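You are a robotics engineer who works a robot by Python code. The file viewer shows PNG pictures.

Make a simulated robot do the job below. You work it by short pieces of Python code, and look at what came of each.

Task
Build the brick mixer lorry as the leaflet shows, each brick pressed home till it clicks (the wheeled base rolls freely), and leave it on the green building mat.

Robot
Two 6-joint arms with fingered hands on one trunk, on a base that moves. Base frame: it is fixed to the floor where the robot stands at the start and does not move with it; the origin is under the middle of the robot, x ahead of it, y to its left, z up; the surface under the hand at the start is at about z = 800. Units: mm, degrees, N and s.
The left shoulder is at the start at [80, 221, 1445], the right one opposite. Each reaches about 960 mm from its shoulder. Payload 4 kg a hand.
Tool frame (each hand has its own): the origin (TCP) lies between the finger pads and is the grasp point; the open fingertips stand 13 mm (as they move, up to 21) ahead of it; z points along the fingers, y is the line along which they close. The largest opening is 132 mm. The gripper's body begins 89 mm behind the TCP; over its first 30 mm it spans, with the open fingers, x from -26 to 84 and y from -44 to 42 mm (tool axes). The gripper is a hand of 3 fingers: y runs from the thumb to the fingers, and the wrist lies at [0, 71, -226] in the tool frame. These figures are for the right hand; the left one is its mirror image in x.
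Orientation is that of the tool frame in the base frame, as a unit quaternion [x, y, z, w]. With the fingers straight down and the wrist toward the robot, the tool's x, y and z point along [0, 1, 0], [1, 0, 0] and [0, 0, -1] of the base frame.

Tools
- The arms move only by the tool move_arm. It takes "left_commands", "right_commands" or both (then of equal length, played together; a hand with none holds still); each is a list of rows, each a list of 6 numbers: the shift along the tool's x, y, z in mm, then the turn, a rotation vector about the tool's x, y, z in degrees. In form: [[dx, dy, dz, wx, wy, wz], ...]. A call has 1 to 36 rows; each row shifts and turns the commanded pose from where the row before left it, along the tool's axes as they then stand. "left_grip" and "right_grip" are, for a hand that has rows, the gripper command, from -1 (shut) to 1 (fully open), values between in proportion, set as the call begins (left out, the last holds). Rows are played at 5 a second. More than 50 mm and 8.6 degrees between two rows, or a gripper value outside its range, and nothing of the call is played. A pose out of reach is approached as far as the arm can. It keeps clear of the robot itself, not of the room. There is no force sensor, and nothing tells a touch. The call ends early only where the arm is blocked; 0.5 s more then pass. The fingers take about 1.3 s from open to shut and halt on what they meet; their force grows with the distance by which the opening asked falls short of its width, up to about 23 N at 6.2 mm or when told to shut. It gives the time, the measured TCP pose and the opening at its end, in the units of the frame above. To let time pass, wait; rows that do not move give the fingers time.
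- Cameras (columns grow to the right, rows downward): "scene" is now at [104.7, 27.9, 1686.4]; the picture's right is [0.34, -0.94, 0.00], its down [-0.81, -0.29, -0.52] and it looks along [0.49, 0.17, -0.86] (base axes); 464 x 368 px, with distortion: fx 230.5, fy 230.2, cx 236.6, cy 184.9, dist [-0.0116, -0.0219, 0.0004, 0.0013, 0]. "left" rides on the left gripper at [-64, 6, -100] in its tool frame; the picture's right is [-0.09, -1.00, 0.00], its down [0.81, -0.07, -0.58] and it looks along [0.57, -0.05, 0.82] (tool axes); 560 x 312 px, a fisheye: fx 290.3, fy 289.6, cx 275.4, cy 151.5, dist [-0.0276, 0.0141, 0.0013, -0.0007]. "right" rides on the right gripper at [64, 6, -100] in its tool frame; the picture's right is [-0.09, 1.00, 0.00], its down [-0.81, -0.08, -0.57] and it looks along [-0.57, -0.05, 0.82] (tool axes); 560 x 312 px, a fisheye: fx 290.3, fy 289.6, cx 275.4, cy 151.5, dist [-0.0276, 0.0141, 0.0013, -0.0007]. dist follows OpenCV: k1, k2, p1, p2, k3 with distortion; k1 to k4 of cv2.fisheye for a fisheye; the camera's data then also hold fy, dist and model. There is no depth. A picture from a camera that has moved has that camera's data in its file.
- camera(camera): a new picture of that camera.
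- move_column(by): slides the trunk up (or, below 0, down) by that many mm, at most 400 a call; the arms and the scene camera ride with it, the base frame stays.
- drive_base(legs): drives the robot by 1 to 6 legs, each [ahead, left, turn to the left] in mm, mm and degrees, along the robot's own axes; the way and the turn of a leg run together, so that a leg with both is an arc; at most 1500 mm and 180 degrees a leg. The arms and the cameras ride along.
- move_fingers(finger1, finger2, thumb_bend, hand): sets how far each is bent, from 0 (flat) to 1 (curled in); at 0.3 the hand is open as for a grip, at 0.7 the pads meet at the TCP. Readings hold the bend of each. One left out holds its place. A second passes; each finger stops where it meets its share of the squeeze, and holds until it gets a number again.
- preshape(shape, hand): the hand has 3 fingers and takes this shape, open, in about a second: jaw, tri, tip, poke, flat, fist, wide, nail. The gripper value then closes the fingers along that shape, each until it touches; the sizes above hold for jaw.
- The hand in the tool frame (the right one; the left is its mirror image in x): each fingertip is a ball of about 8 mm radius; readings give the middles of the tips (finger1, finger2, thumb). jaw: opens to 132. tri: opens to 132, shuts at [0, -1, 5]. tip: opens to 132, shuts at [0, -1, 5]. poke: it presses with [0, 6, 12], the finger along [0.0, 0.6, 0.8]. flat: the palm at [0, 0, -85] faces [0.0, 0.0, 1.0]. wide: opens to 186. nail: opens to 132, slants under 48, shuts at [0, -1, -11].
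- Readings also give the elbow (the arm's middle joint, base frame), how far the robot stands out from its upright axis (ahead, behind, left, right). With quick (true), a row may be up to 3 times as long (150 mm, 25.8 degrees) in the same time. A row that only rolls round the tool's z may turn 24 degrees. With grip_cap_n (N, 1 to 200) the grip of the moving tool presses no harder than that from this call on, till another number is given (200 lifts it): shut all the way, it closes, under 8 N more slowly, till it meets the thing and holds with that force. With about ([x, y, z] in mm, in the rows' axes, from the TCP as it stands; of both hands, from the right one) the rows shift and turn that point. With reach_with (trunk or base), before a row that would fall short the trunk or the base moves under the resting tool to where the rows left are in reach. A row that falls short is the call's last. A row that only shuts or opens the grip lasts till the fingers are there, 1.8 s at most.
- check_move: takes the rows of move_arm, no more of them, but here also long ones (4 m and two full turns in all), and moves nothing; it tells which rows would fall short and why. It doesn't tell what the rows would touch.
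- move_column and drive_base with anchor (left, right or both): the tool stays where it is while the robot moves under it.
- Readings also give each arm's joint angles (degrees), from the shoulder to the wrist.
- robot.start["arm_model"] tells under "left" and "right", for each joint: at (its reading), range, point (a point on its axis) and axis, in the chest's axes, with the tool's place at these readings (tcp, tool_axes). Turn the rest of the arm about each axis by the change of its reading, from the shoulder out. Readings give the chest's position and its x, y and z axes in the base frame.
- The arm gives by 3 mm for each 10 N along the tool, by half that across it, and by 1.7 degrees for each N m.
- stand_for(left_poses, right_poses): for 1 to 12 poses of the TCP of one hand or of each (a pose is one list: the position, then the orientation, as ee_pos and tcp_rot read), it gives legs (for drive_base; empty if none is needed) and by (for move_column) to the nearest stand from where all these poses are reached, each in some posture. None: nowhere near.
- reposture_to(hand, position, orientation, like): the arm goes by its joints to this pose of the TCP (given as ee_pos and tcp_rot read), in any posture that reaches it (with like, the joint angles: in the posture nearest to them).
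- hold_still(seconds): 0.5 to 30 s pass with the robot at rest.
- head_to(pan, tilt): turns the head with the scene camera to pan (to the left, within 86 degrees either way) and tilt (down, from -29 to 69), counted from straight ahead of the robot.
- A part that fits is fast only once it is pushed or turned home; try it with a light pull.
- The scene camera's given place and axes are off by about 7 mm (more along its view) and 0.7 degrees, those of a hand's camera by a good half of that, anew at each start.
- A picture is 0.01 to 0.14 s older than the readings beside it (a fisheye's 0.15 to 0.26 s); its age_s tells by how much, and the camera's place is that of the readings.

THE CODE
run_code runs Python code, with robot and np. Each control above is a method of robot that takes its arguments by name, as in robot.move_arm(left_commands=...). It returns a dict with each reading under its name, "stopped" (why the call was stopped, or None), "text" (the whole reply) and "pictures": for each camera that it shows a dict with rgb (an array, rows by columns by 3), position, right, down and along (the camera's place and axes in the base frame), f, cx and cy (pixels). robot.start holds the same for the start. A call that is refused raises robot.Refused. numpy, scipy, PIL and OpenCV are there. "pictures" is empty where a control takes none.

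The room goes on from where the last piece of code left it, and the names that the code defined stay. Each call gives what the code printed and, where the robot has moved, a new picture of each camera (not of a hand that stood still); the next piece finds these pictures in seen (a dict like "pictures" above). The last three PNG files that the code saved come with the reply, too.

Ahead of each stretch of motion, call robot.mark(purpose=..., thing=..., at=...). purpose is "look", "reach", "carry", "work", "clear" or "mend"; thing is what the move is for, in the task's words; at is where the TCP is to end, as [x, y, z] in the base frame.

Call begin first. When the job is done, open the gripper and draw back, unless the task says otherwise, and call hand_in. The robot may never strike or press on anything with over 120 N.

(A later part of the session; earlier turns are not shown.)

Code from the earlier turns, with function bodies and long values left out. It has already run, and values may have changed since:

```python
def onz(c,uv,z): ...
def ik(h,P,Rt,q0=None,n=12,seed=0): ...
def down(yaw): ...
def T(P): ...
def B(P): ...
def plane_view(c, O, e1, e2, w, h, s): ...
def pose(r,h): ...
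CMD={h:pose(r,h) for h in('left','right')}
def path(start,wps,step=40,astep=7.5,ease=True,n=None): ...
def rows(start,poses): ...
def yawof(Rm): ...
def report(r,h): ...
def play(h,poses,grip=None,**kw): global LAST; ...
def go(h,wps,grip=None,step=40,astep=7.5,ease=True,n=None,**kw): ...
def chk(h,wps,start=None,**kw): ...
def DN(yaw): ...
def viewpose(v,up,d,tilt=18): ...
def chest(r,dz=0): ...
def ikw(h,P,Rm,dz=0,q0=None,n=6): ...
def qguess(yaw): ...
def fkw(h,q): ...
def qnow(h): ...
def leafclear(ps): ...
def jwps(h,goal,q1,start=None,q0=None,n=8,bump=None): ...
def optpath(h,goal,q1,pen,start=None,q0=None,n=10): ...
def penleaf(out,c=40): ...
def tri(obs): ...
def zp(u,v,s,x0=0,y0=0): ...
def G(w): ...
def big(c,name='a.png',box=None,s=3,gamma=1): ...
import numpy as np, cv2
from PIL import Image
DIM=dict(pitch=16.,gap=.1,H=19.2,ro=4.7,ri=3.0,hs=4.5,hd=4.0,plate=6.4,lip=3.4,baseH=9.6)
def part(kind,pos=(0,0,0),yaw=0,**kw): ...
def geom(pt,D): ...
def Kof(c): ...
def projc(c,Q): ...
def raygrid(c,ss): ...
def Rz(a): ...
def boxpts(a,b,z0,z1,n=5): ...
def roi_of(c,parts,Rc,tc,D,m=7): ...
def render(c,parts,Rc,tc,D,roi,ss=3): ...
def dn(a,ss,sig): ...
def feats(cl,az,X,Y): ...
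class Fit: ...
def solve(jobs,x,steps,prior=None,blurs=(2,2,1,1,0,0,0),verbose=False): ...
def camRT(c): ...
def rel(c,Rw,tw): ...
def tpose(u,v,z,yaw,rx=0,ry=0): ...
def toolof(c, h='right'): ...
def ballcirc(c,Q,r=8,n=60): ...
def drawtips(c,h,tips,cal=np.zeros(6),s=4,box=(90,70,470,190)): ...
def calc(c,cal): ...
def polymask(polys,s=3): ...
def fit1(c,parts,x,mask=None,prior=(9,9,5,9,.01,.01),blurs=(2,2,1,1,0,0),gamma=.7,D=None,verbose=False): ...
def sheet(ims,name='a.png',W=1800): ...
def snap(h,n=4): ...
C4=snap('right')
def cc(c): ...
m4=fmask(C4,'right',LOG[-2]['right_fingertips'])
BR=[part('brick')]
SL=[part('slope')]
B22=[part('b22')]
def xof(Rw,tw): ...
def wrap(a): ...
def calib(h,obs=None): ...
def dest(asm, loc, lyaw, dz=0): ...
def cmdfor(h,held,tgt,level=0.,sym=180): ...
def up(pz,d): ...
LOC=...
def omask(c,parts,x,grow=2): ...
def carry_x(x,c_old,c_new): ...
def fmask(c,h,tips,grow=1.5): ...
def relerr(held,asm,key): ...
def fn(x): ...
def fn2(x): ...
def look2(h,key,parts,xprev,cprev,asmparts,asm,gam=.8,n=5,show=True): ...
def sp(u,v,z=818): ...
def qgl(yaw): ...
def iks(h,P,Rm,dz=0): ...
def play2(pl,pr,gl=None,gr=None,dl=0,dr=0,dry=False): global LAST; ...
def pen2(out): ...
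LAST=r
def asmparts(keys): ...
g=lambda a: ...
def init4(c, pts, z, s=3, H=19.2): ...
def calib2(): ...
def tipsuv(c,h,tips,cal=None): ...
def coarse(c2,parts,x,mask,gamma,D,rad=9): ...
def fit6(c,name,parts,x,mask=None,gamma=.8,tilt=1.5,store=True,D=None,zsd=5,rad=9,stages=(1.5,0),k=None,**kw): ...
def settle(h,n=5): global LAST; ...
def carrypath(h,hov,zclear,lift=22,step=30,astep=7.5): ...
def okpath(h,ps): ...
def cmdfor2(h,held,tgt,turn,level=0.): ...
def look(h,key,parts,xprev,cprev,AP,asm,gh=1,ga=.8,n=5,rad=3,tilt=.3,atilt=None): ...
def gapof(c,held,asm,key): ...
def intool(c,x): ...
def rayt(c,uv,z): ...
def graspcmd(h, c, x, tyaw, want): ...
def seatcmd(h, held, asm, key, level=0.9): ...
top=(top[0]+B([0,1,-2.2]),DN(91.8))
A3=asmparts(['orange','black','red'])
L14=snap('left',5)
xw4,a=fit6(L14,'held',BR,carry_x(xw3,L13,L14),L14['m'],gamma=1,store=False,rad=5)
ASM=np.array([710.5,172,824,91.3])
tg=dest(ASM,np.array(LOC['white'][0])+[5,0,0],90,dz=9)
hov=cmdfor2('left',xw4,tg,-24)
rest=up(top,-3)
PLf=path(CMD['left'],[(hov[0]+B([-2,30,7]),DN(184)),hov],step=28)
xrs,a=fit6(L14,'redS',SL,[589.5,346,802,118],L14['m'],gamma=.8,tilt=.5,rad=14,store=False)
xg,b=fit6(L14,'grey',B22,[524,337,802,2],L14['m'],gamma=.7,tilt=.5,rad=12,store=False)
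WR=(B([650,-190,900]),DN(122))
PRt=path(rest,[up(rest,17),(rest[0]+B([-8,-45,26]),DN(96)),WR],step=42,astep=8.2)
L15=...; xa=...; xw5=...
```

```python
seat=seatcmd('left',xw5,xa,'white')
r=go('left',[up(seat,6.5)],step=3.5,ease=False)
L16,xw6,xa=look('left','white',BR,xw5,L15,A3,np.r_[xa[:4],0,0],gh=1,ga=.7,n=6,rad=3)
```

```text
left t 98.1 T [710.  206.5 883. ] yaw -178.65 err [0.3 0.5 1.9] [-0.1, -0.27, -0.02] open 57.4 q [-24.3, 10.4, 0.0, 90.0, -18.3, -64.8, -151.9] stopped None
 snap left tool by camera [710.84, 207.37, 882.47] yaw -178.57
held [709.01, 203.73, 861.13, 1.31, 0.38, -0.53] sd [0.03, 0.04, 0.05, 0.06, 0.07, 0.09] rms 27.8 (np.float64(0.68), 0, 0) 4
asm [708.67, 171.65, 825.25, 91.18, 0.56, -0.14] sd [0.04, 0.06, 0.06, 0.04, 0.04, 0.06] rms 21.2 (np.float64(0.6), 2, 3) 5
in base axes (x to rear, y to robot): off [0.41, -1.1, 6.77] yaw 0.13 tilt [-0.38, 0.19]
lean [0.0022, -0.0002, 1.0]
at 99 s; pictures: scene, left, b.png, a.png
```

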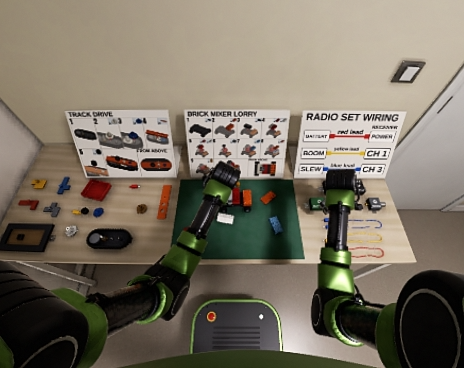

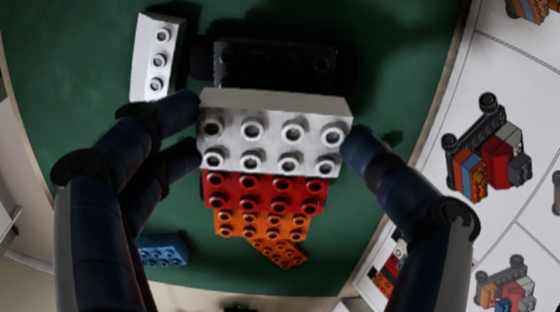

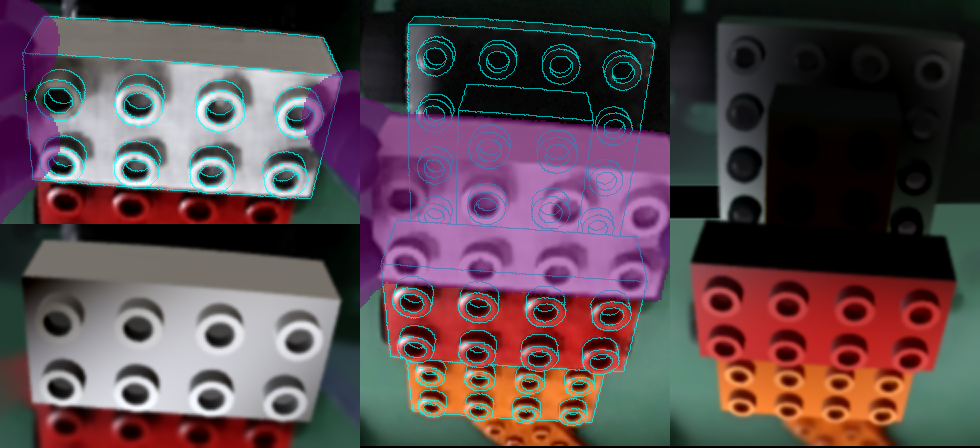

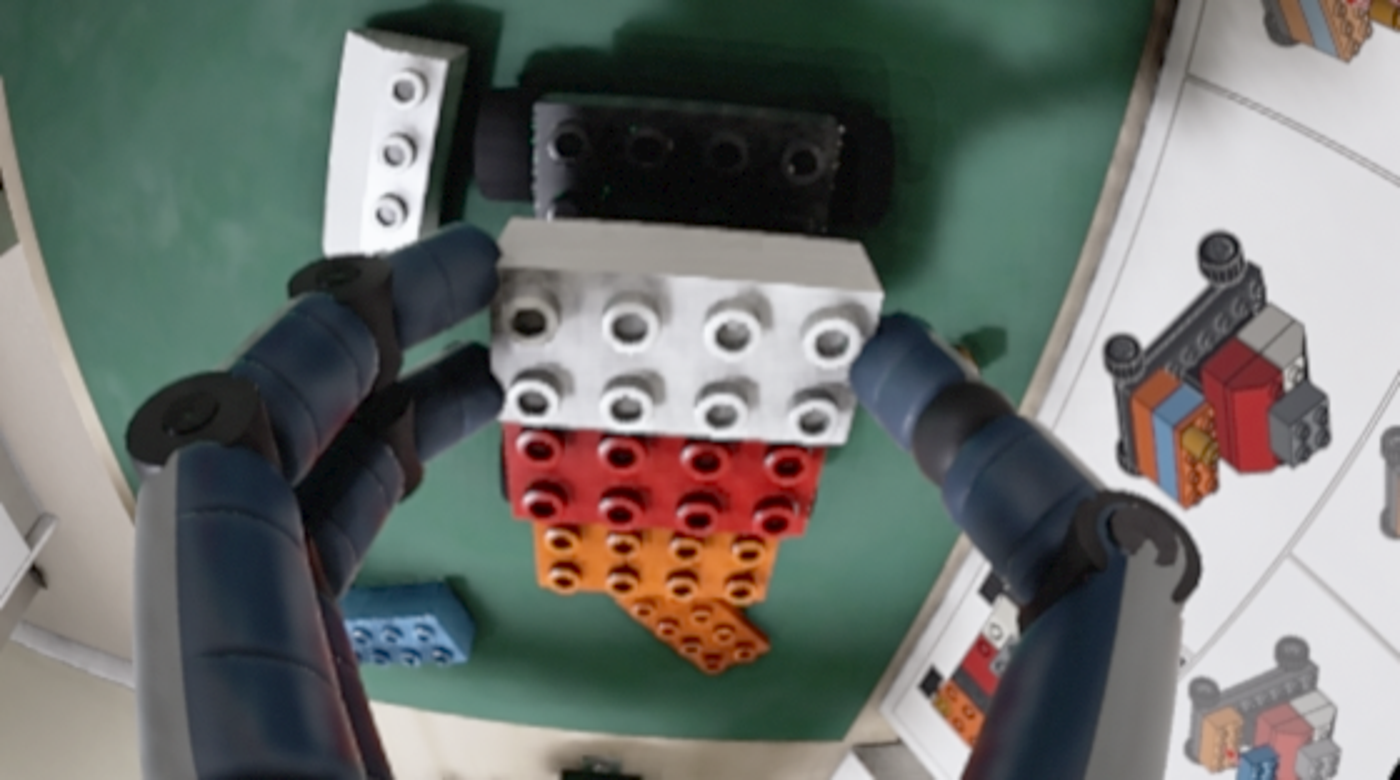

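```python
seat=seatcmd('left',xw6,xa,'white',level=.5); seat=up(seat,[0,.2,0])
r=play('left',[up(seat,5.3)])
L17,xw7,xa=look('left','white',BR,xw6,L16,A3,np.r_[xa[:4],0,0],gh=1,ga=.7,n=6,rad=2)
```

```text
left t 99.3 T [708.7 206.9 879.4] yaw -178.97 err [-0.   1.2 -0.2] [-0.21, 0.27, -0.21] open 57.4 q [-24.3, 10.5, 0.0, 89.8, -17.7, -65.0, -152.5] stopped None
 snap left tool by camera [709.89, 208.46, 879.24] yaw -178.90
held [707.95, 204.8, 857.89, 0.98, 0.34, -0.24] sd [0.03, 0.04, 0.05, 0.06, 0.07, 0.09] rms 28.0 (np.float64(0.68), 0, 0) 3
asm [709.22, 172.65, 823.27, 91.18, 0.5, -0.25] sd [0.04, 0.06, 0.06, 0.04, 0.04, 0.06] rms 20.1 (np.float64(0.67), 1, -3) 4
in base axes (x to rear, y to robot): off [0.46, 0.45, 5.55] yaw -0.20 tilt [0.01, 0.16]
lean [0.0022, -0.0002, 1.0]
at 100 s; pictures: scene, b.png, a.png
```

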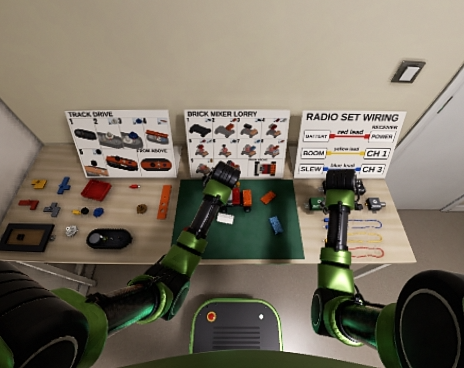

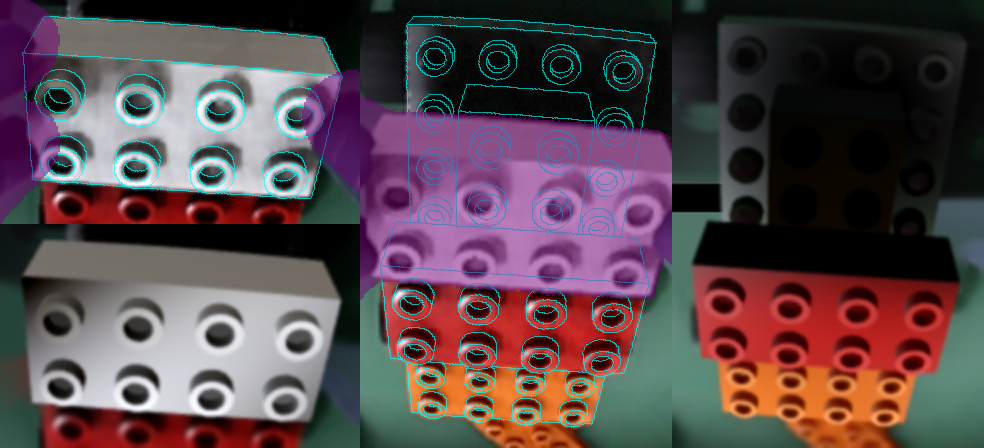

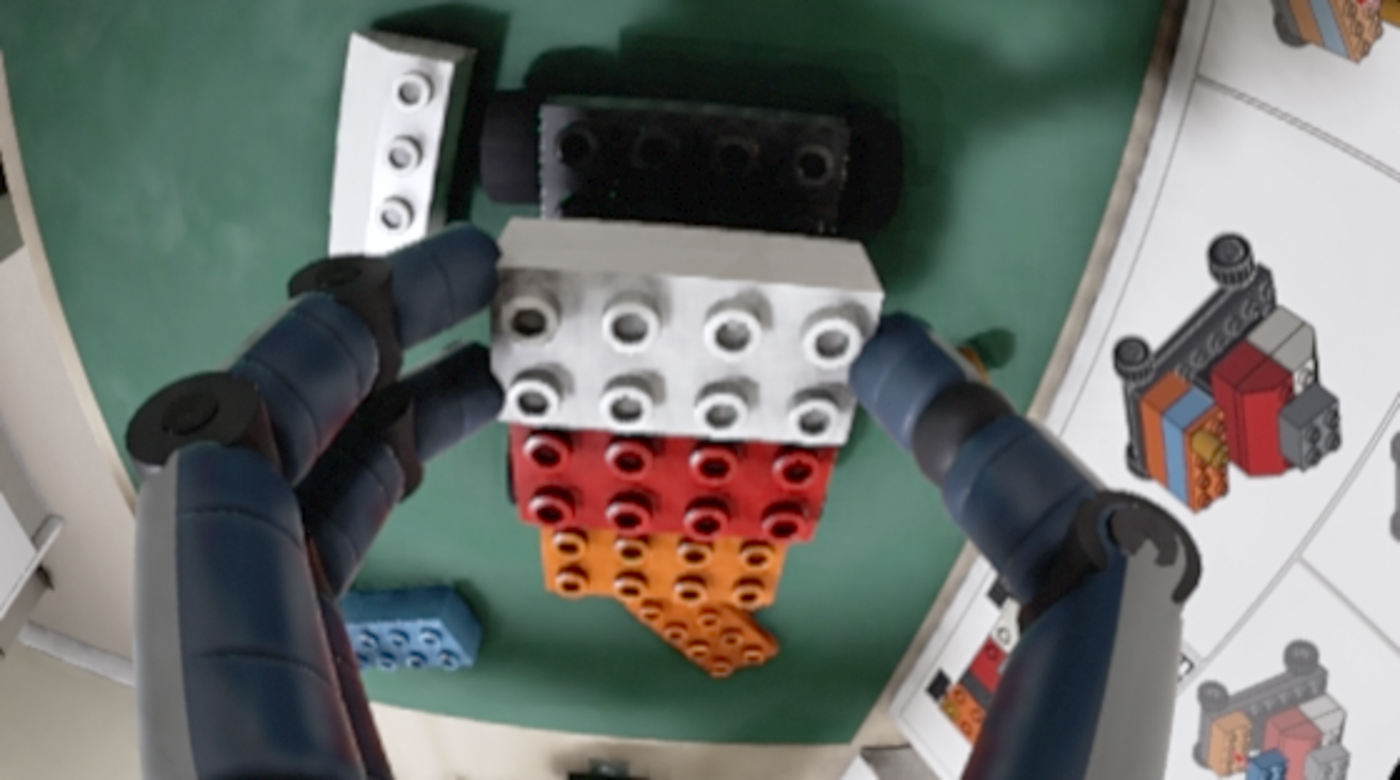

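```python
seat=up(seat,[.35,-.4,0])
robot.mark(purpose="work",thing="white 2x4 brick",at=seat[0].round().tolist())
r=play('left',[up(seat,4.6),up(seat,2.8),up(seat,0.5),up(seat,[-.3,0,-2.5]),up(seat,[-.6,.3,-5.5]),up(seat,[-1,.6,-8.5]),up(seat,[-1.4,1,-11]),up(seat,[-1.7,1.2,-13.5])]); print(r['left_fingertips'])
L18,xw8,xa=look('left','white',BR,xw7,L17,A3,np.r_[xa[:4],0,0],gh=1,ga=.7,n=6,rad=6); gapof(L18,xw8,xa,'white'); print(intool(L18,xw8))
```

```text
left t 101.8 T [709.5 204.  872.7] yaw -178.74 err [ 2.1 -2.5 11.9] [-0.34, -0.29, 0.02] open 57.8 q [-24.4, 10.5, 0.0, 88.1, -18.2, -62.9, -151.5] stopped None
[[-12.0, 38.2, 4.9], [11.9, 37.9, 5.1], [0.6, -36.9, 3.1]]
 snap left tool by camera [710.1, 206.56, 872.61] yaw -178.89
held [707.67, 202.7, 853.24, 1.08, 0.01, -0.71] sd [0.03, 0.04, 0.05, 0.06, 0.08, 0.08] rms 27.1 (np.float64(0.65), -2, 3) 5
asm [708.18, 171.42, 824.46, 91.28, 0.48, -0.14] sd [0.03, 0.05, 0.05, 0.04, 0.03, 0.05] rms 18.6 (np.float64(0.61), -2, 3) 4
in base axes (x to rear, y to robot): off [-0.48, -0.26, -0.28] yaw -0.19 tilt [-0.56, 0.48]
lean [0.0, -0.0008, 1.0]
gap with the depth bias taken out 0.39 rest [-0.02, -0.24]
[ 3.9  2.4 19.4]
at 102 s; pictures: scene, left, b.png, a.png
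```

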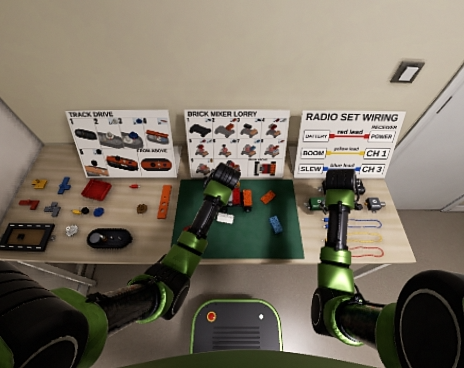

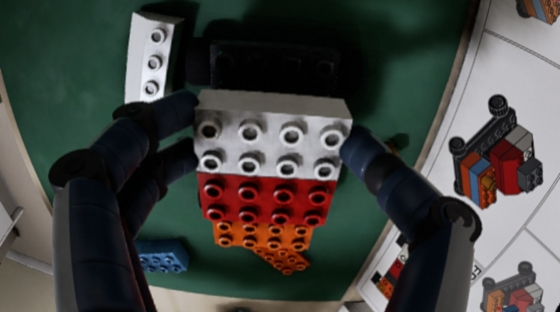

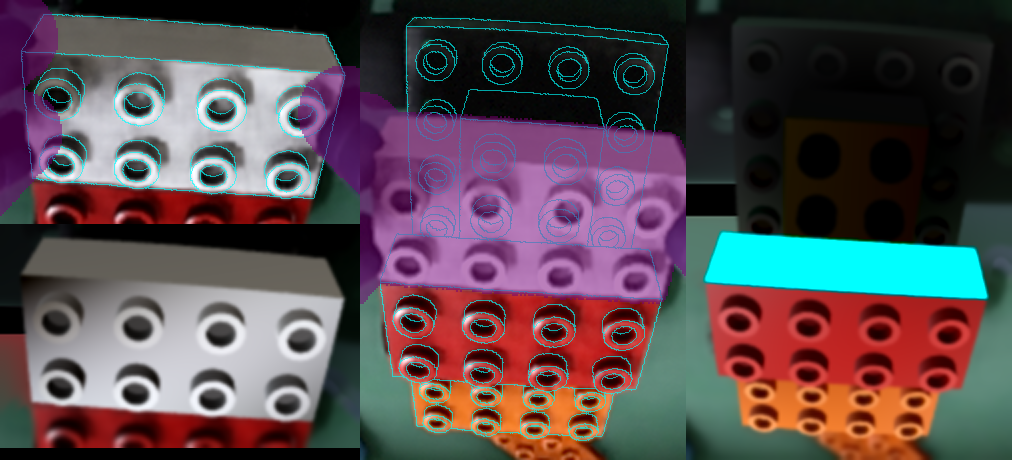

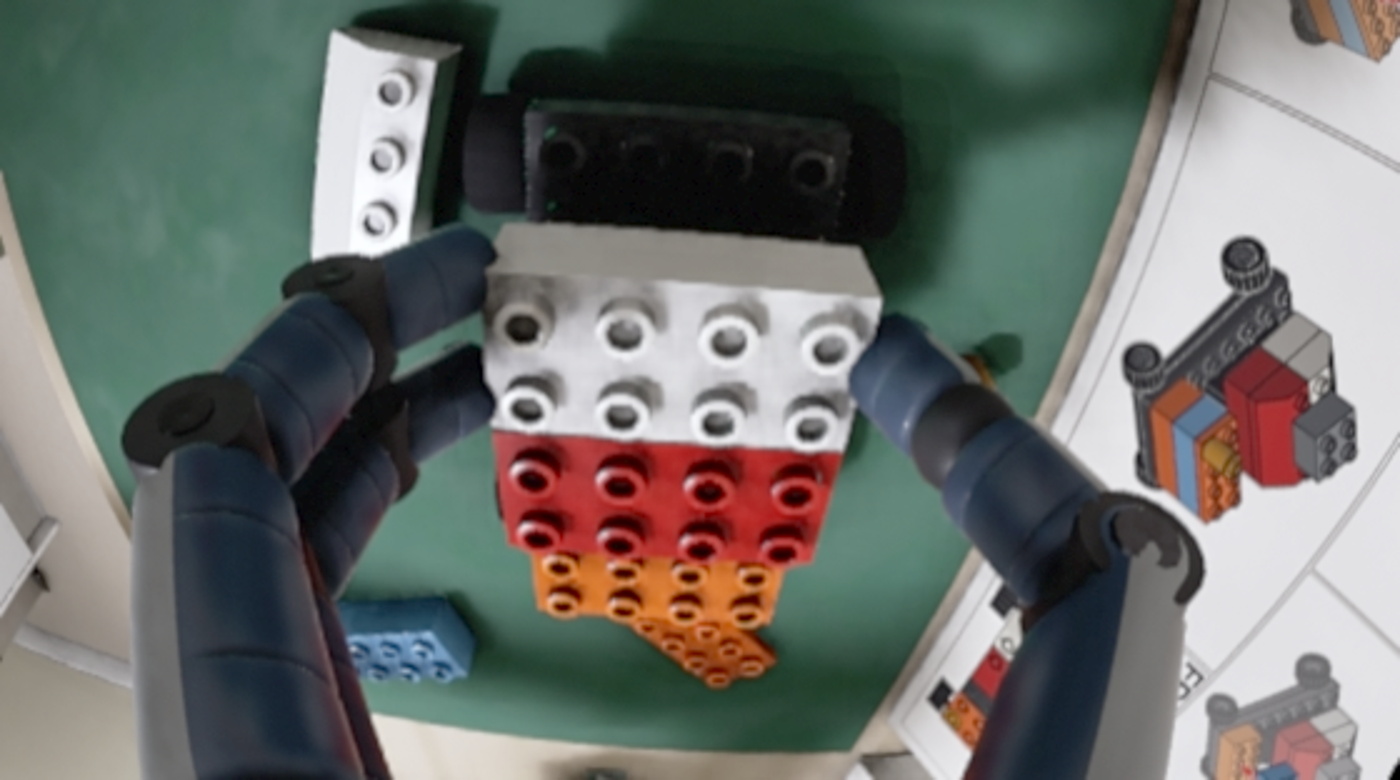

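```python
A4=asmparts(['orange','black','red','white'])
def pull(h,key,parts,x,c,AP,xa,to,gh=1):
    go(h,[to],step=7,ease=False); c2=settle(h,5); xp=carry_x(x,c,c2)
    x2,a=fit6(c2,'held',parts,xp,c2['m'],gamma=gh,store=False,rad=7)
    xa2,b=fit6(c2,'asm',AP,np.r_[xa[:2],xa[2]+3,xa[3],0,0],c2['m']|omask(c2,parts,x2),gamma=.7,tilt=1.5,store=False); relerr(x2,xa2,key); gapof(c2,x2,xa2,key); sheet([a,b],'b.png'); return c2,x2,xa2
L19,xw9,xa19=pull('left','white',BR,xw8,L18,A3,xa,up(seat,3.5))
def fn(x):
    D=dict(DIM); D.update(lip=x[4]); return rel(cc(L19),*tpose(*x[:4],.4,-.15))+(D,)
y,_=fit6(L19,'whiteS',SL,[630,214.4,802,-102],L19['m'],gamma=1,tilt=.01,store=False)
def fn3(x):
    D=dict(DIM); D.update(lip=x[4]); return rel(cc(C4),*tpose(*x[:4]))+(D,)
F=Fit(cc(C4),SL,*fn3([634.05,214.44,800.6,-101.7,3.4])[:2],mask=m4,gamma=1)
z,sd,_=solve([(F,fn3)],[634.05,214.44,800.6,-101.7,4.5],[.15,.15,.3,.3,.5],prior=[9,9,9,9,3],blurs=(2,2,1,1,1,0,0,0)); print(z,sd)
Image.fromarray(F.pic(*fn3(z),k=7)).save('a.png')
```

```text
left t 103.4 T [707.4 206.3 876.8] yaw -178.81 err [-1.6  1.  -1. ] [-0.14, 0.18, -0.05] open 58.1 q [-24.4, 10.4, 0.0, 89.4, -18.1, -64.5, -152.0] stopped None
 snap left tool by camera [708.96, 208.13, 876.28] yaw -178.99
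held [706.42, 204.76, 855.26, 0.92, 1.72, -0.66] sd [0.03, 0.04, 0.05, 0.06, 0.07, 0.09] rms 26.1 (np.float64(0.63), 0, -2) 5
asm [706.84, 174.45, 825.65, 91.05, 2.2, -0.09] sd [0.04, 0.05, 0.05, 0.04, 0.03, 0.05] rms 19.1 (np.float64(0.59), -2, -5) 5
in base axes (x to rear, y to robot): off [-0.58, -0.2, -0.38] yaw -0.11 tilt [-0.56, 0.49]
gap with the depth bias taken out 0.41 rest [-0.03, -0.18]
whiteS [632.14, 215.68, 807.71, -102.33, 0.0, 0.0] sd [0.07, 0.05, 0.16, 0.07, 0.01, 0.01] rms 25.0 (np.float64(0.75), 1, 0) 10
[ 632.8  214.8  799.9 -100.9    7.2] [0.1 0.1 0.1 0.1 0.2]
at 104 s; pictures: scene, left, b.png, a.png
```

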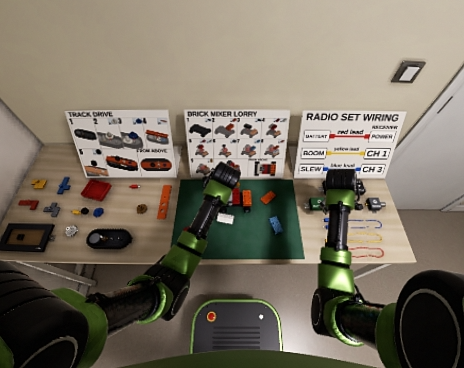

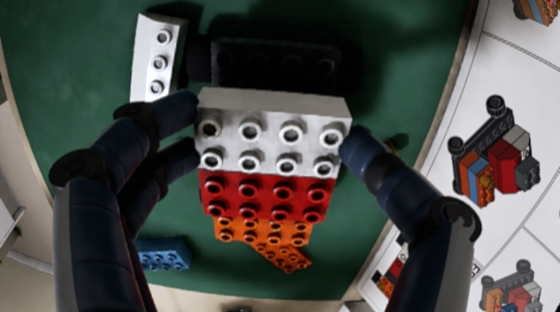

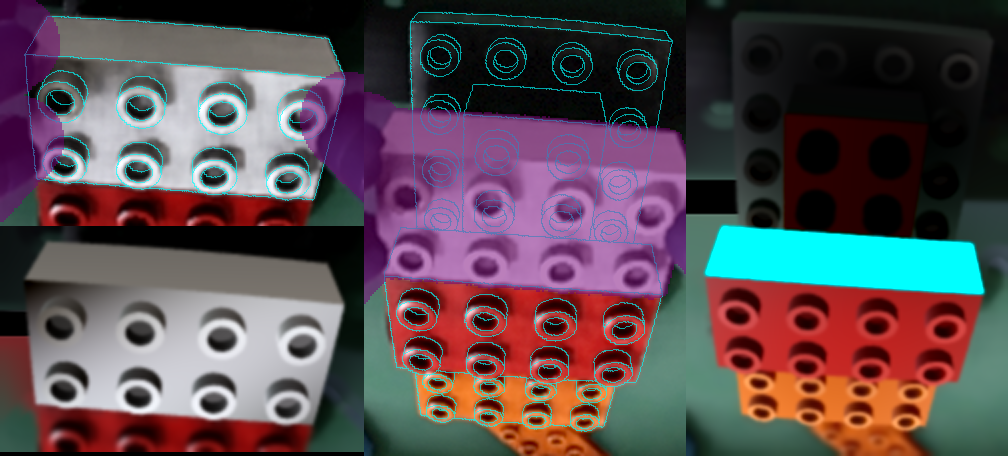

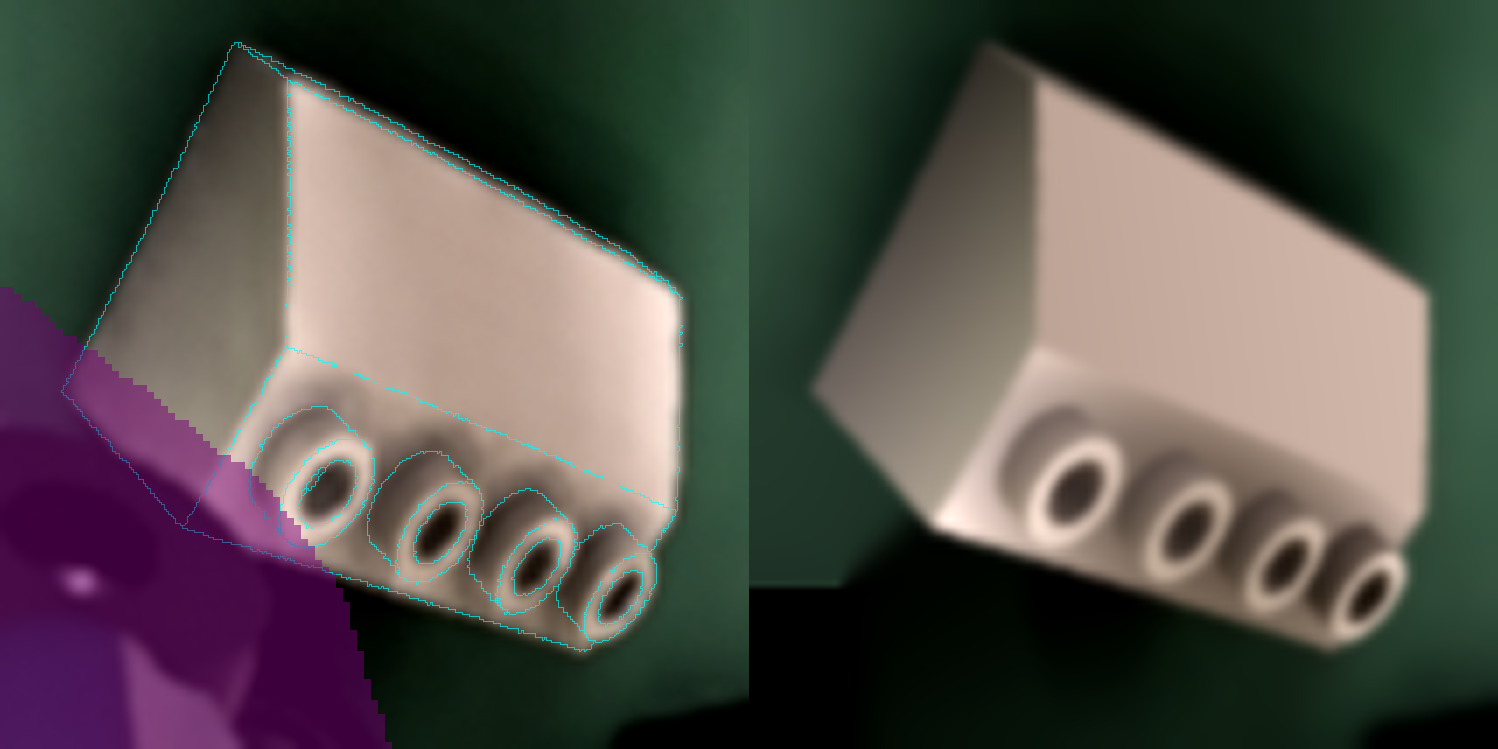

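```python
DIM['lip']=6.8
robot.mark(purpose="clear",thing="white 2x4 brick",at=up(seat,70)[0].round().tolist())
r=play('left',[up(seat,0)]); r=play('left',[CMD['left']],grip=G(82))
z0=LAST['chest position'][2]
r=robot.move_column(by=70); LAST=r
for h in CMD: CMD[h]=up(CMD[h],70); report(r,h)
print(r['chest position'][2]-z0)
HS=(B([586.5,343,858]),DN(295.6)); c0=CMD['left']
PLf=path(c0,[(B([655,280,915]),DN(232)),(B([600,335,872]),DN(283)),HS],step=32,astep=8.2)
if okpath('left',PLf):
    robot.mark(purpose="reach",thing="red slope",at=B([586.5,343,820]).round().tolist())
    r=play('left',PLf); L20=settle('left',5)
    xs,a=fit6(L20,'redS',SL,[587.5,343.2,802,115.6],L20['m'],gamma=.8,tilt=.5,rad=12); sheet([a],'b.png'); big(L20,gamma=.7,s=2.5)
```

```text
left t 104.6 T [709.7 204.3 875.4] yaw -179.06 err [ 0.7 -1.1  1.1] [-0.3, 0.19, -0.3] open 58.1 q [-24.4, 10.5, 0.0, 88.7, -18.0, -64.0, -152.0] stopped None
left t 105.8 T [709.3 204.8 875. ] yaw -178.90 err [ 0.3 -0.6  0.7] [-0.06, 0.09, -0.14] open 82.4 q [-24.4, 10.5, 0.0, 88.7, -18.1, -63.9, -151.9] stopped None
left t 107.2 T [708.6 205.8 943.4] yaw -178.90 err [-0.5  0.5 -0.9] [-0.14, 0.18, -0.14] open 81.9 q [-24.4, 10.4, 0.0, 88.6, -18.1, -63.9, -151.9] stopped None
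right t 107.2 T [ 650.6 -192.1  965. ] yaw 121.99 err [ 0.6 -2.1 -5. ] [0.23, 0.04, -0.01] open 44.2 q [11.6, 1.7, 0.0, 103.2, -28.4, -76.7, -134.0] stopped None
70.0
16 rows; bad [] J6 min -111.0 J7 max 147.0
left t 110.8 T [586.  343.5 857.9] yaw -64.72 err [-0.5  0.5 -0.1] [-0.14, 0.21, -0.32] open 81.9 q [-15.7, 3.6, 0.0, 82.9, -31.5, -112.0, -54.4] stopped None
 snap left tool by camera [585.97, 344.75, 857.79] yaw -64.75
redS [589.39, 344.35, 801.56, 114.73, 0.17, 0.17] sd [0.06, 0.05, 0.12, 0.1, 0.16, 0.13] rms 8.4 (np.float64(0.63), 0, 3) 4
at 111 s; pictures: scene, right, left, b.png, a.png
```

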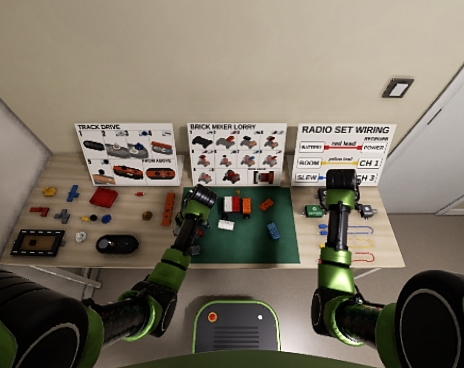

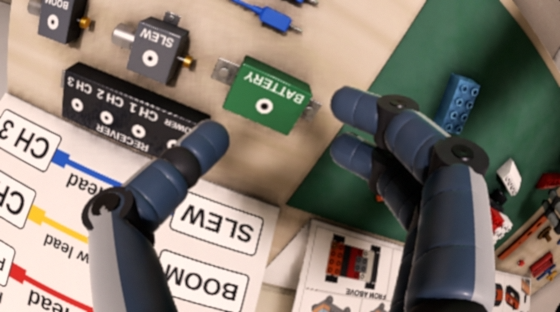

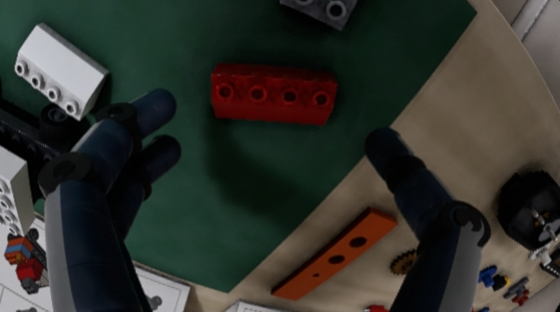

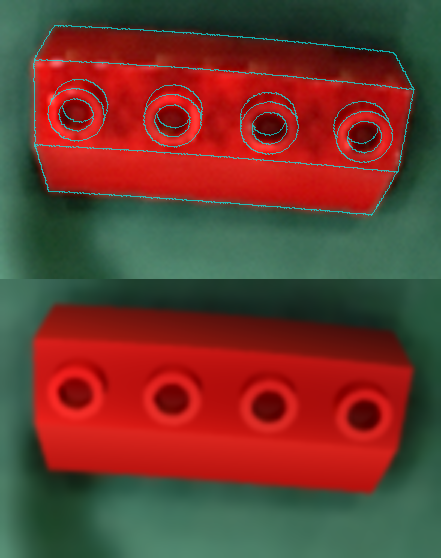

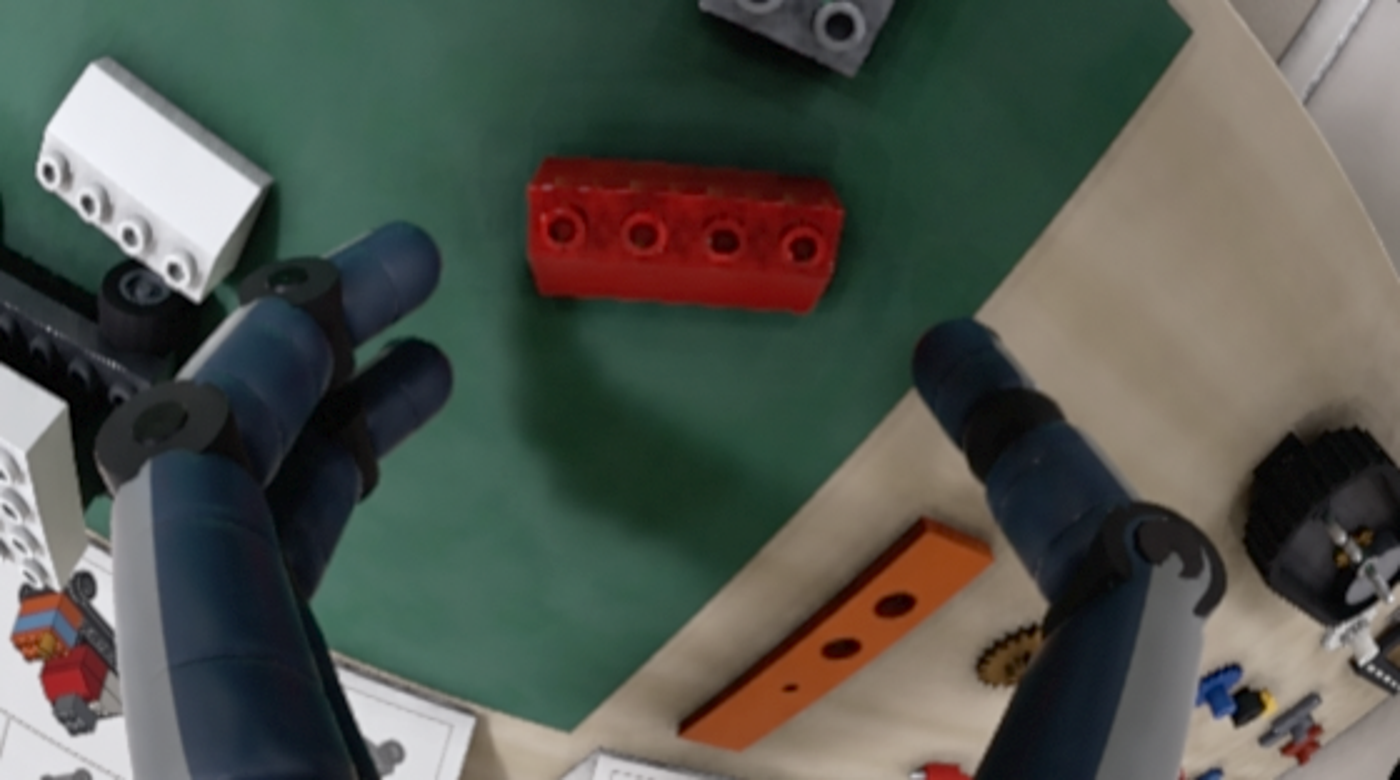

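```python
GS=graspcmd('left',L20,xs,180,[2.6,1.4,17.8])
r=go('left',[up(GS,20),GS],n=4,grip=G(78))
L21=settle('left',4); xs2,a=fit6(L21,'redS',SL,xs,L21['m'],gamma=.8,tilt=.5,rad=10); print(intool(L21,xs2)); sheet([a],'b.png')
```

```text
left t 112.6 T [588.9 344.1 819.6] yaw -64.72 err [1.9 1.3 0. ] [-0.14, 0.21, 0.21] open 77.4 q [-15.7, 5.3, 0.0, 74.1, -30.3, -105.9, -50.5] stopped None
 snap left tool by camera [586.42, 342.94, 819.01] yaw -64.84
redS [589.3, 343.36, 802.13, 114.56, 0.03, 0.09] sd [0.04, 0.03, 0.06, 0.07, 0.09, 0.08] rms 8.1 (np.float64(0.63), -2, -1) 4
[ 2.8  0.8 16.9]
at 113 s; pictures: scene, left, b.png
```

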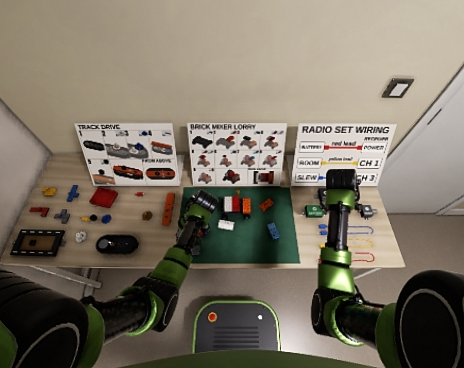

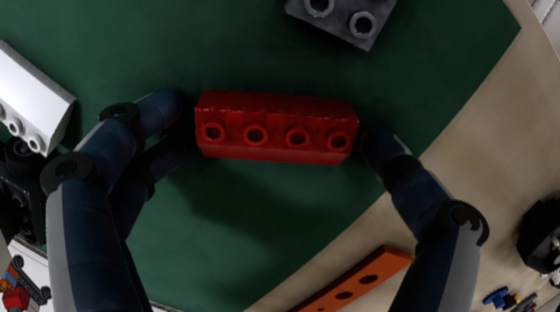

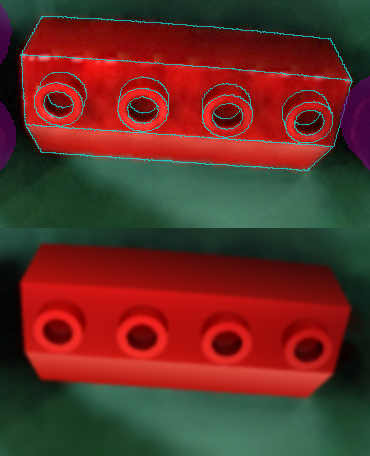

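```python
r=play('left',[CMD['left']],grip=-1); print(r['left_fingertips'])
L22=settle('left',4); xs3,a=fit6(L22,'held',SL,xs2,L22['m'],gamma=.8,store=False,rad=6); print(intool(L22,xs3))
ASM=np.r_[xa[:4]]; ASM[2]=824.3
hov=cmdfor2('left',xs3,dest(ASM,*LOC['redS'],dz=9),-113,level=.8); print(T(hov[0]),yawof(hov[1]))
ps=carrypath('left',hov,905,lift=24,step=32,astep=8.2)
if okpath('left',ps) and abs(xs3[4])<4 and abs(xs3[5])<4:
    robot.mark(purpose="carry",thing="red slope",at=up(hov,-9)[0].round().tolist())
    r=play('left',ps)
    L23,xs4,xa=look('left','redS',SL,xs3,L22,A4,ASM,gh=.8,ga=.8,n=6,rad=4)
```

```text
left t 114.6 T [588.8 344.3 819.7] yaw -64.72 err [1.8 1.5 0.1] [-0.13, 0.1, 0.21] open 57.7 q [-15.7, 5.3, 0.0, 74.1, -30.3, -105.9, -50.5] stopped None
[[-12.6, 38.0, 5.1], [11.8, 37.8, 5.2], [-0.7, -36.8, 2.9]]
 snap left tool by camera [586.37, 343.06, 819.14] yaw -64.83
held [589.78, 342.25, 802.77, 114.38, 0.69, 1.13] sd [0.05, 0.06, 0.09, 0.09, 0.12, 0.09] rms 7.6 (np.float64(0.63), -4, 1) 4
[ 2.7  2.2 16.4]
[710. 174. 898.] -178.03086625767074
17 rows; bad [] J6 min -111.0 J7 max 144.0
left t 119.2 T [710.1 172.7 896.7] yaw -178.18 err [ 0.  -1.3 -1.3] [-0.14, 0.01, -0.14] open 57.4 q [-27.5, 12.8, 0.0, 77.9, -21.0, -56.8, -144.2] stopped None
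 snap left tool by camera [710.9, 173.97, 897.09] yaw -178.28
held [708.73, 170.85, 880.34, 1.17, 0.68, -0.86] sd [0.06, 0.06, 0.09, 0.09, 0.07, 0.12] rms 14.5 (np.float64(0.51), -1, 0) 6
asm [708.31, 171.49, 825.31, 90.83, 0.51, -0.25] sd [0.05, 0.04, 0.07, 0.03, 0.05, 0.07] rms 23.9 (np.float64(0.68), 0, 1) 6
in base axes (x to rear, y to robot): off [-0.17, -0.67, 7.03] yaw 0.34 tilt [-0.61, -0.16]
lean [0.0023, -0.0003, 1.0]
at 120 s; pictures: scene, left, b.png, a.png
```

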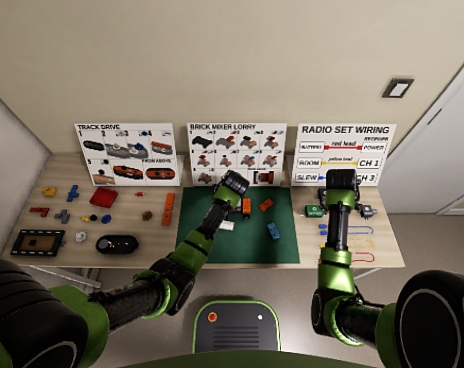

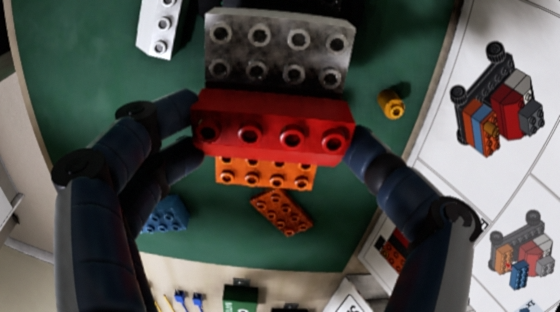

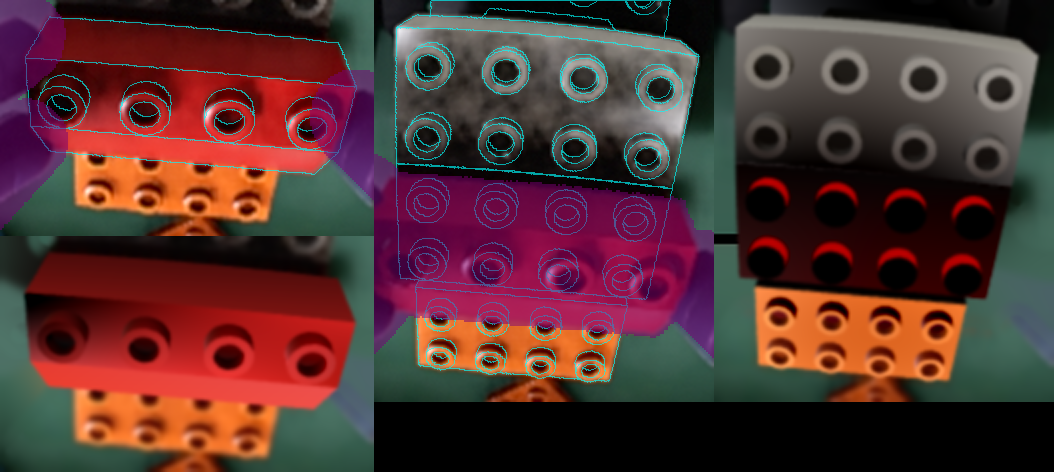

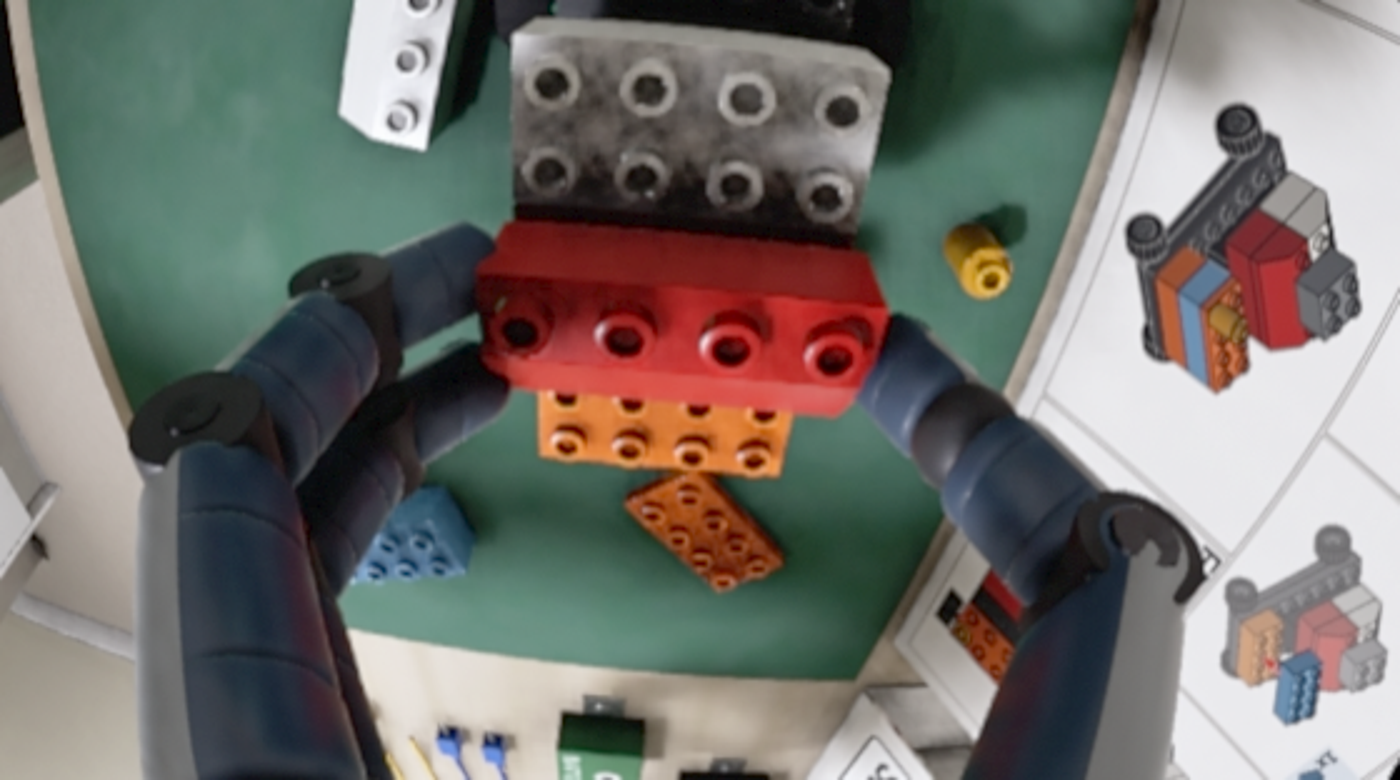

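```python
seat=up(seatcmd('left',xs4,xa,'redS',level=.4),[.25,-.1,0])
r=play('left',[up(seat,5.3)])
L24,xs5,xa=look('left','redS',SL,xs4,L23,A4,np.r_[xa[:4],0,0],gh=.8,ga=.8,n=6,rad=2)
```

```text
left t 120.4 T [709.2 172.7 897.1] yaw -178.66 err [-0.6 -1.4  0.8] [-0.31, -0.14, -0.29] open 57.4 q [-27.4, 12.8, 0.0, 77.8, -20.5, -56.6, -144.8] stopped None
 snap left tool by camera [708.87, 174.71, 894.43] yaw -178.72
held [706.67, 171.51, 877.66, 0.79, 0.53, -0.8] sd [0.06, 0.06, 0.09, 0.09, 0.08, 0.13] rms 14.5 (np.float64(0.54), 0, 0) 7
asm [706.31, 171.56, 823.6, 90.88, 0.41, -0.19] sd [0.05, 0.05, 0.07, 0.03, 0.05, 0.08] rms 23.5 (np.float64(0.62), -5, -1) 3
in base axes (x to rear, y to robot): off [0.33, -0.54, 6.05] yaw -0.09 tilt [-0.61, -0.12]
lean [0.0023, -0.0003, 1.0]
at 121 s; pictures: scene, b.png, a.png
```

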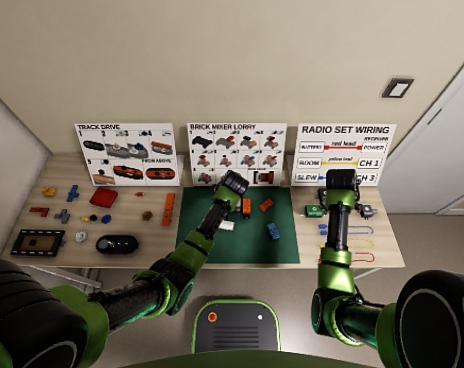

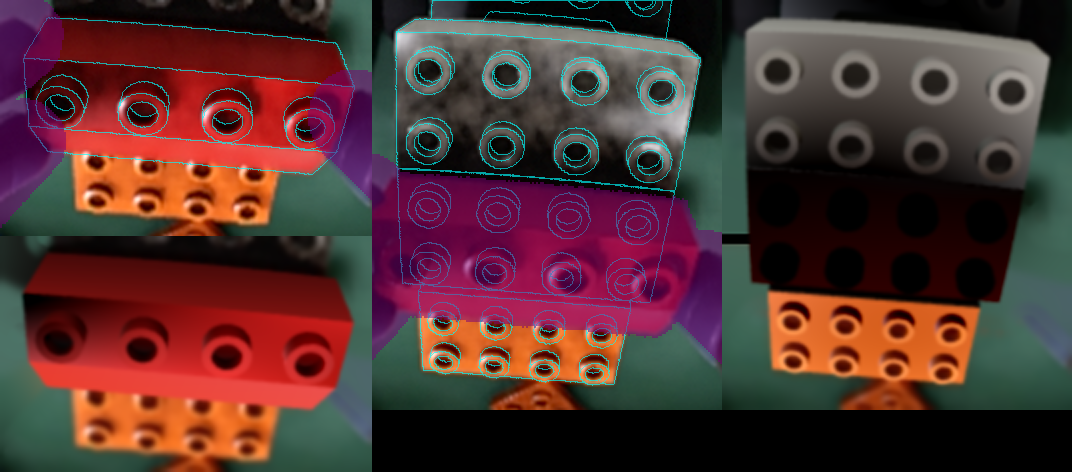

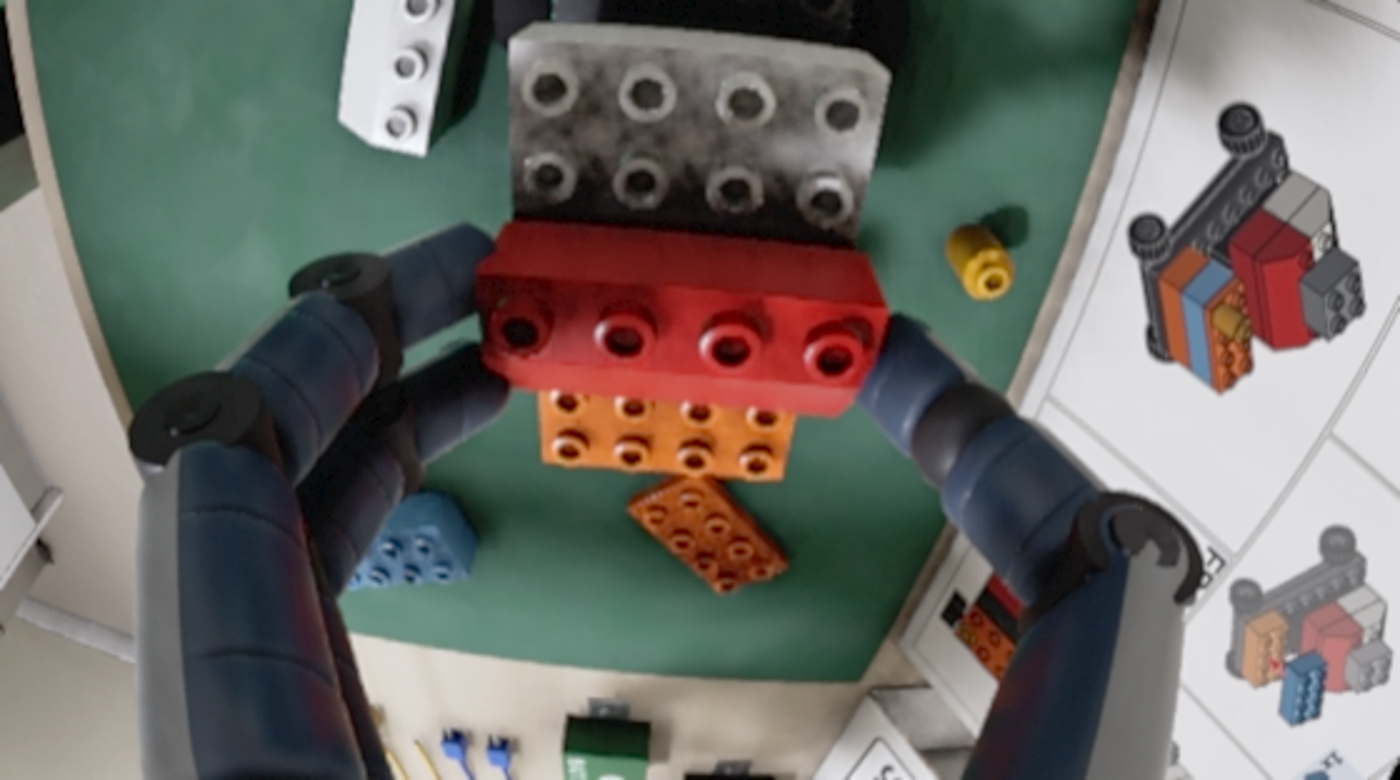

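```python
seat=up(seat,[-.4,-.4,-.6])
def presspath(seat,depth,lat=(-.12,.1),start=(4.8,3,.5)):
    zs=list(start)+list(np.linspace(start[-1],-depth,int(np.ceil((depth+start[-1])/3))+1)[1:])
    return [up(seat,[lat[0]*max(0,-z),lat[1]*max(0,-z),z]) for z in zs]
robot.mark(purpose="work",thing="red slope",at=seat[0].round().tolist())
r=play('left',presspath(seat,17.5)); print(r['left_fingertips'])
L25,xs6,xa=look('left','redS',SL,xs5,L24,A4,np.r_[xa[:4],0,0],gh=.8,ga=.8,n=6,rad=8); gapof(L25,xs6,xa,'redS'); print(intool(L25,xs6))
```

```text
left t 123.2 T [710.7 171.8 888.1] yaw -178.82 err [ 3.5 -3.6 15.2] [-0.59, -0.53, -0.44] open 59.2 q [-27.2, 13.3, 0.0, 75.5, -20.8, -54.3, -144.2] stopped None
[[-12.3, 39.6, 4.4], [12.4, 39.8, 4.0], [0.3, -35.4, 2.3]]
 snap left tool by camera [710.88, 174.62, 887.42] yaw -178.76
held [706.86, 170.74, 875.59, 1.16, -0.52, -0.74] sd [0.06, 0.07, 0.11, 0.1, 0.08, 0.14] rms 14.9 (np.float64(0.43), -6, 7) 10
asm [707.35, 171.39, 824.34, 90.95, 0.51, -0.17] sd [0.05, 0.04, 0.06, 0.03, 0.04, 0.07] rms 23.7 (np.float64(0.69), 2, 2) 4
in base axes (x to rear, y to robot): off [-0.19, 0.35, 3.25] yaw 0.21 tilt [-0.55, 1.03]
lean [-0.0006, -0.0008, 1.0]
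gap with the depth bias taken out 3.48 rest [-0.02, 0.35]
[ 3.5  4.  12. ]
at 124 s; pictures: scene, left, b.png, a.png
```

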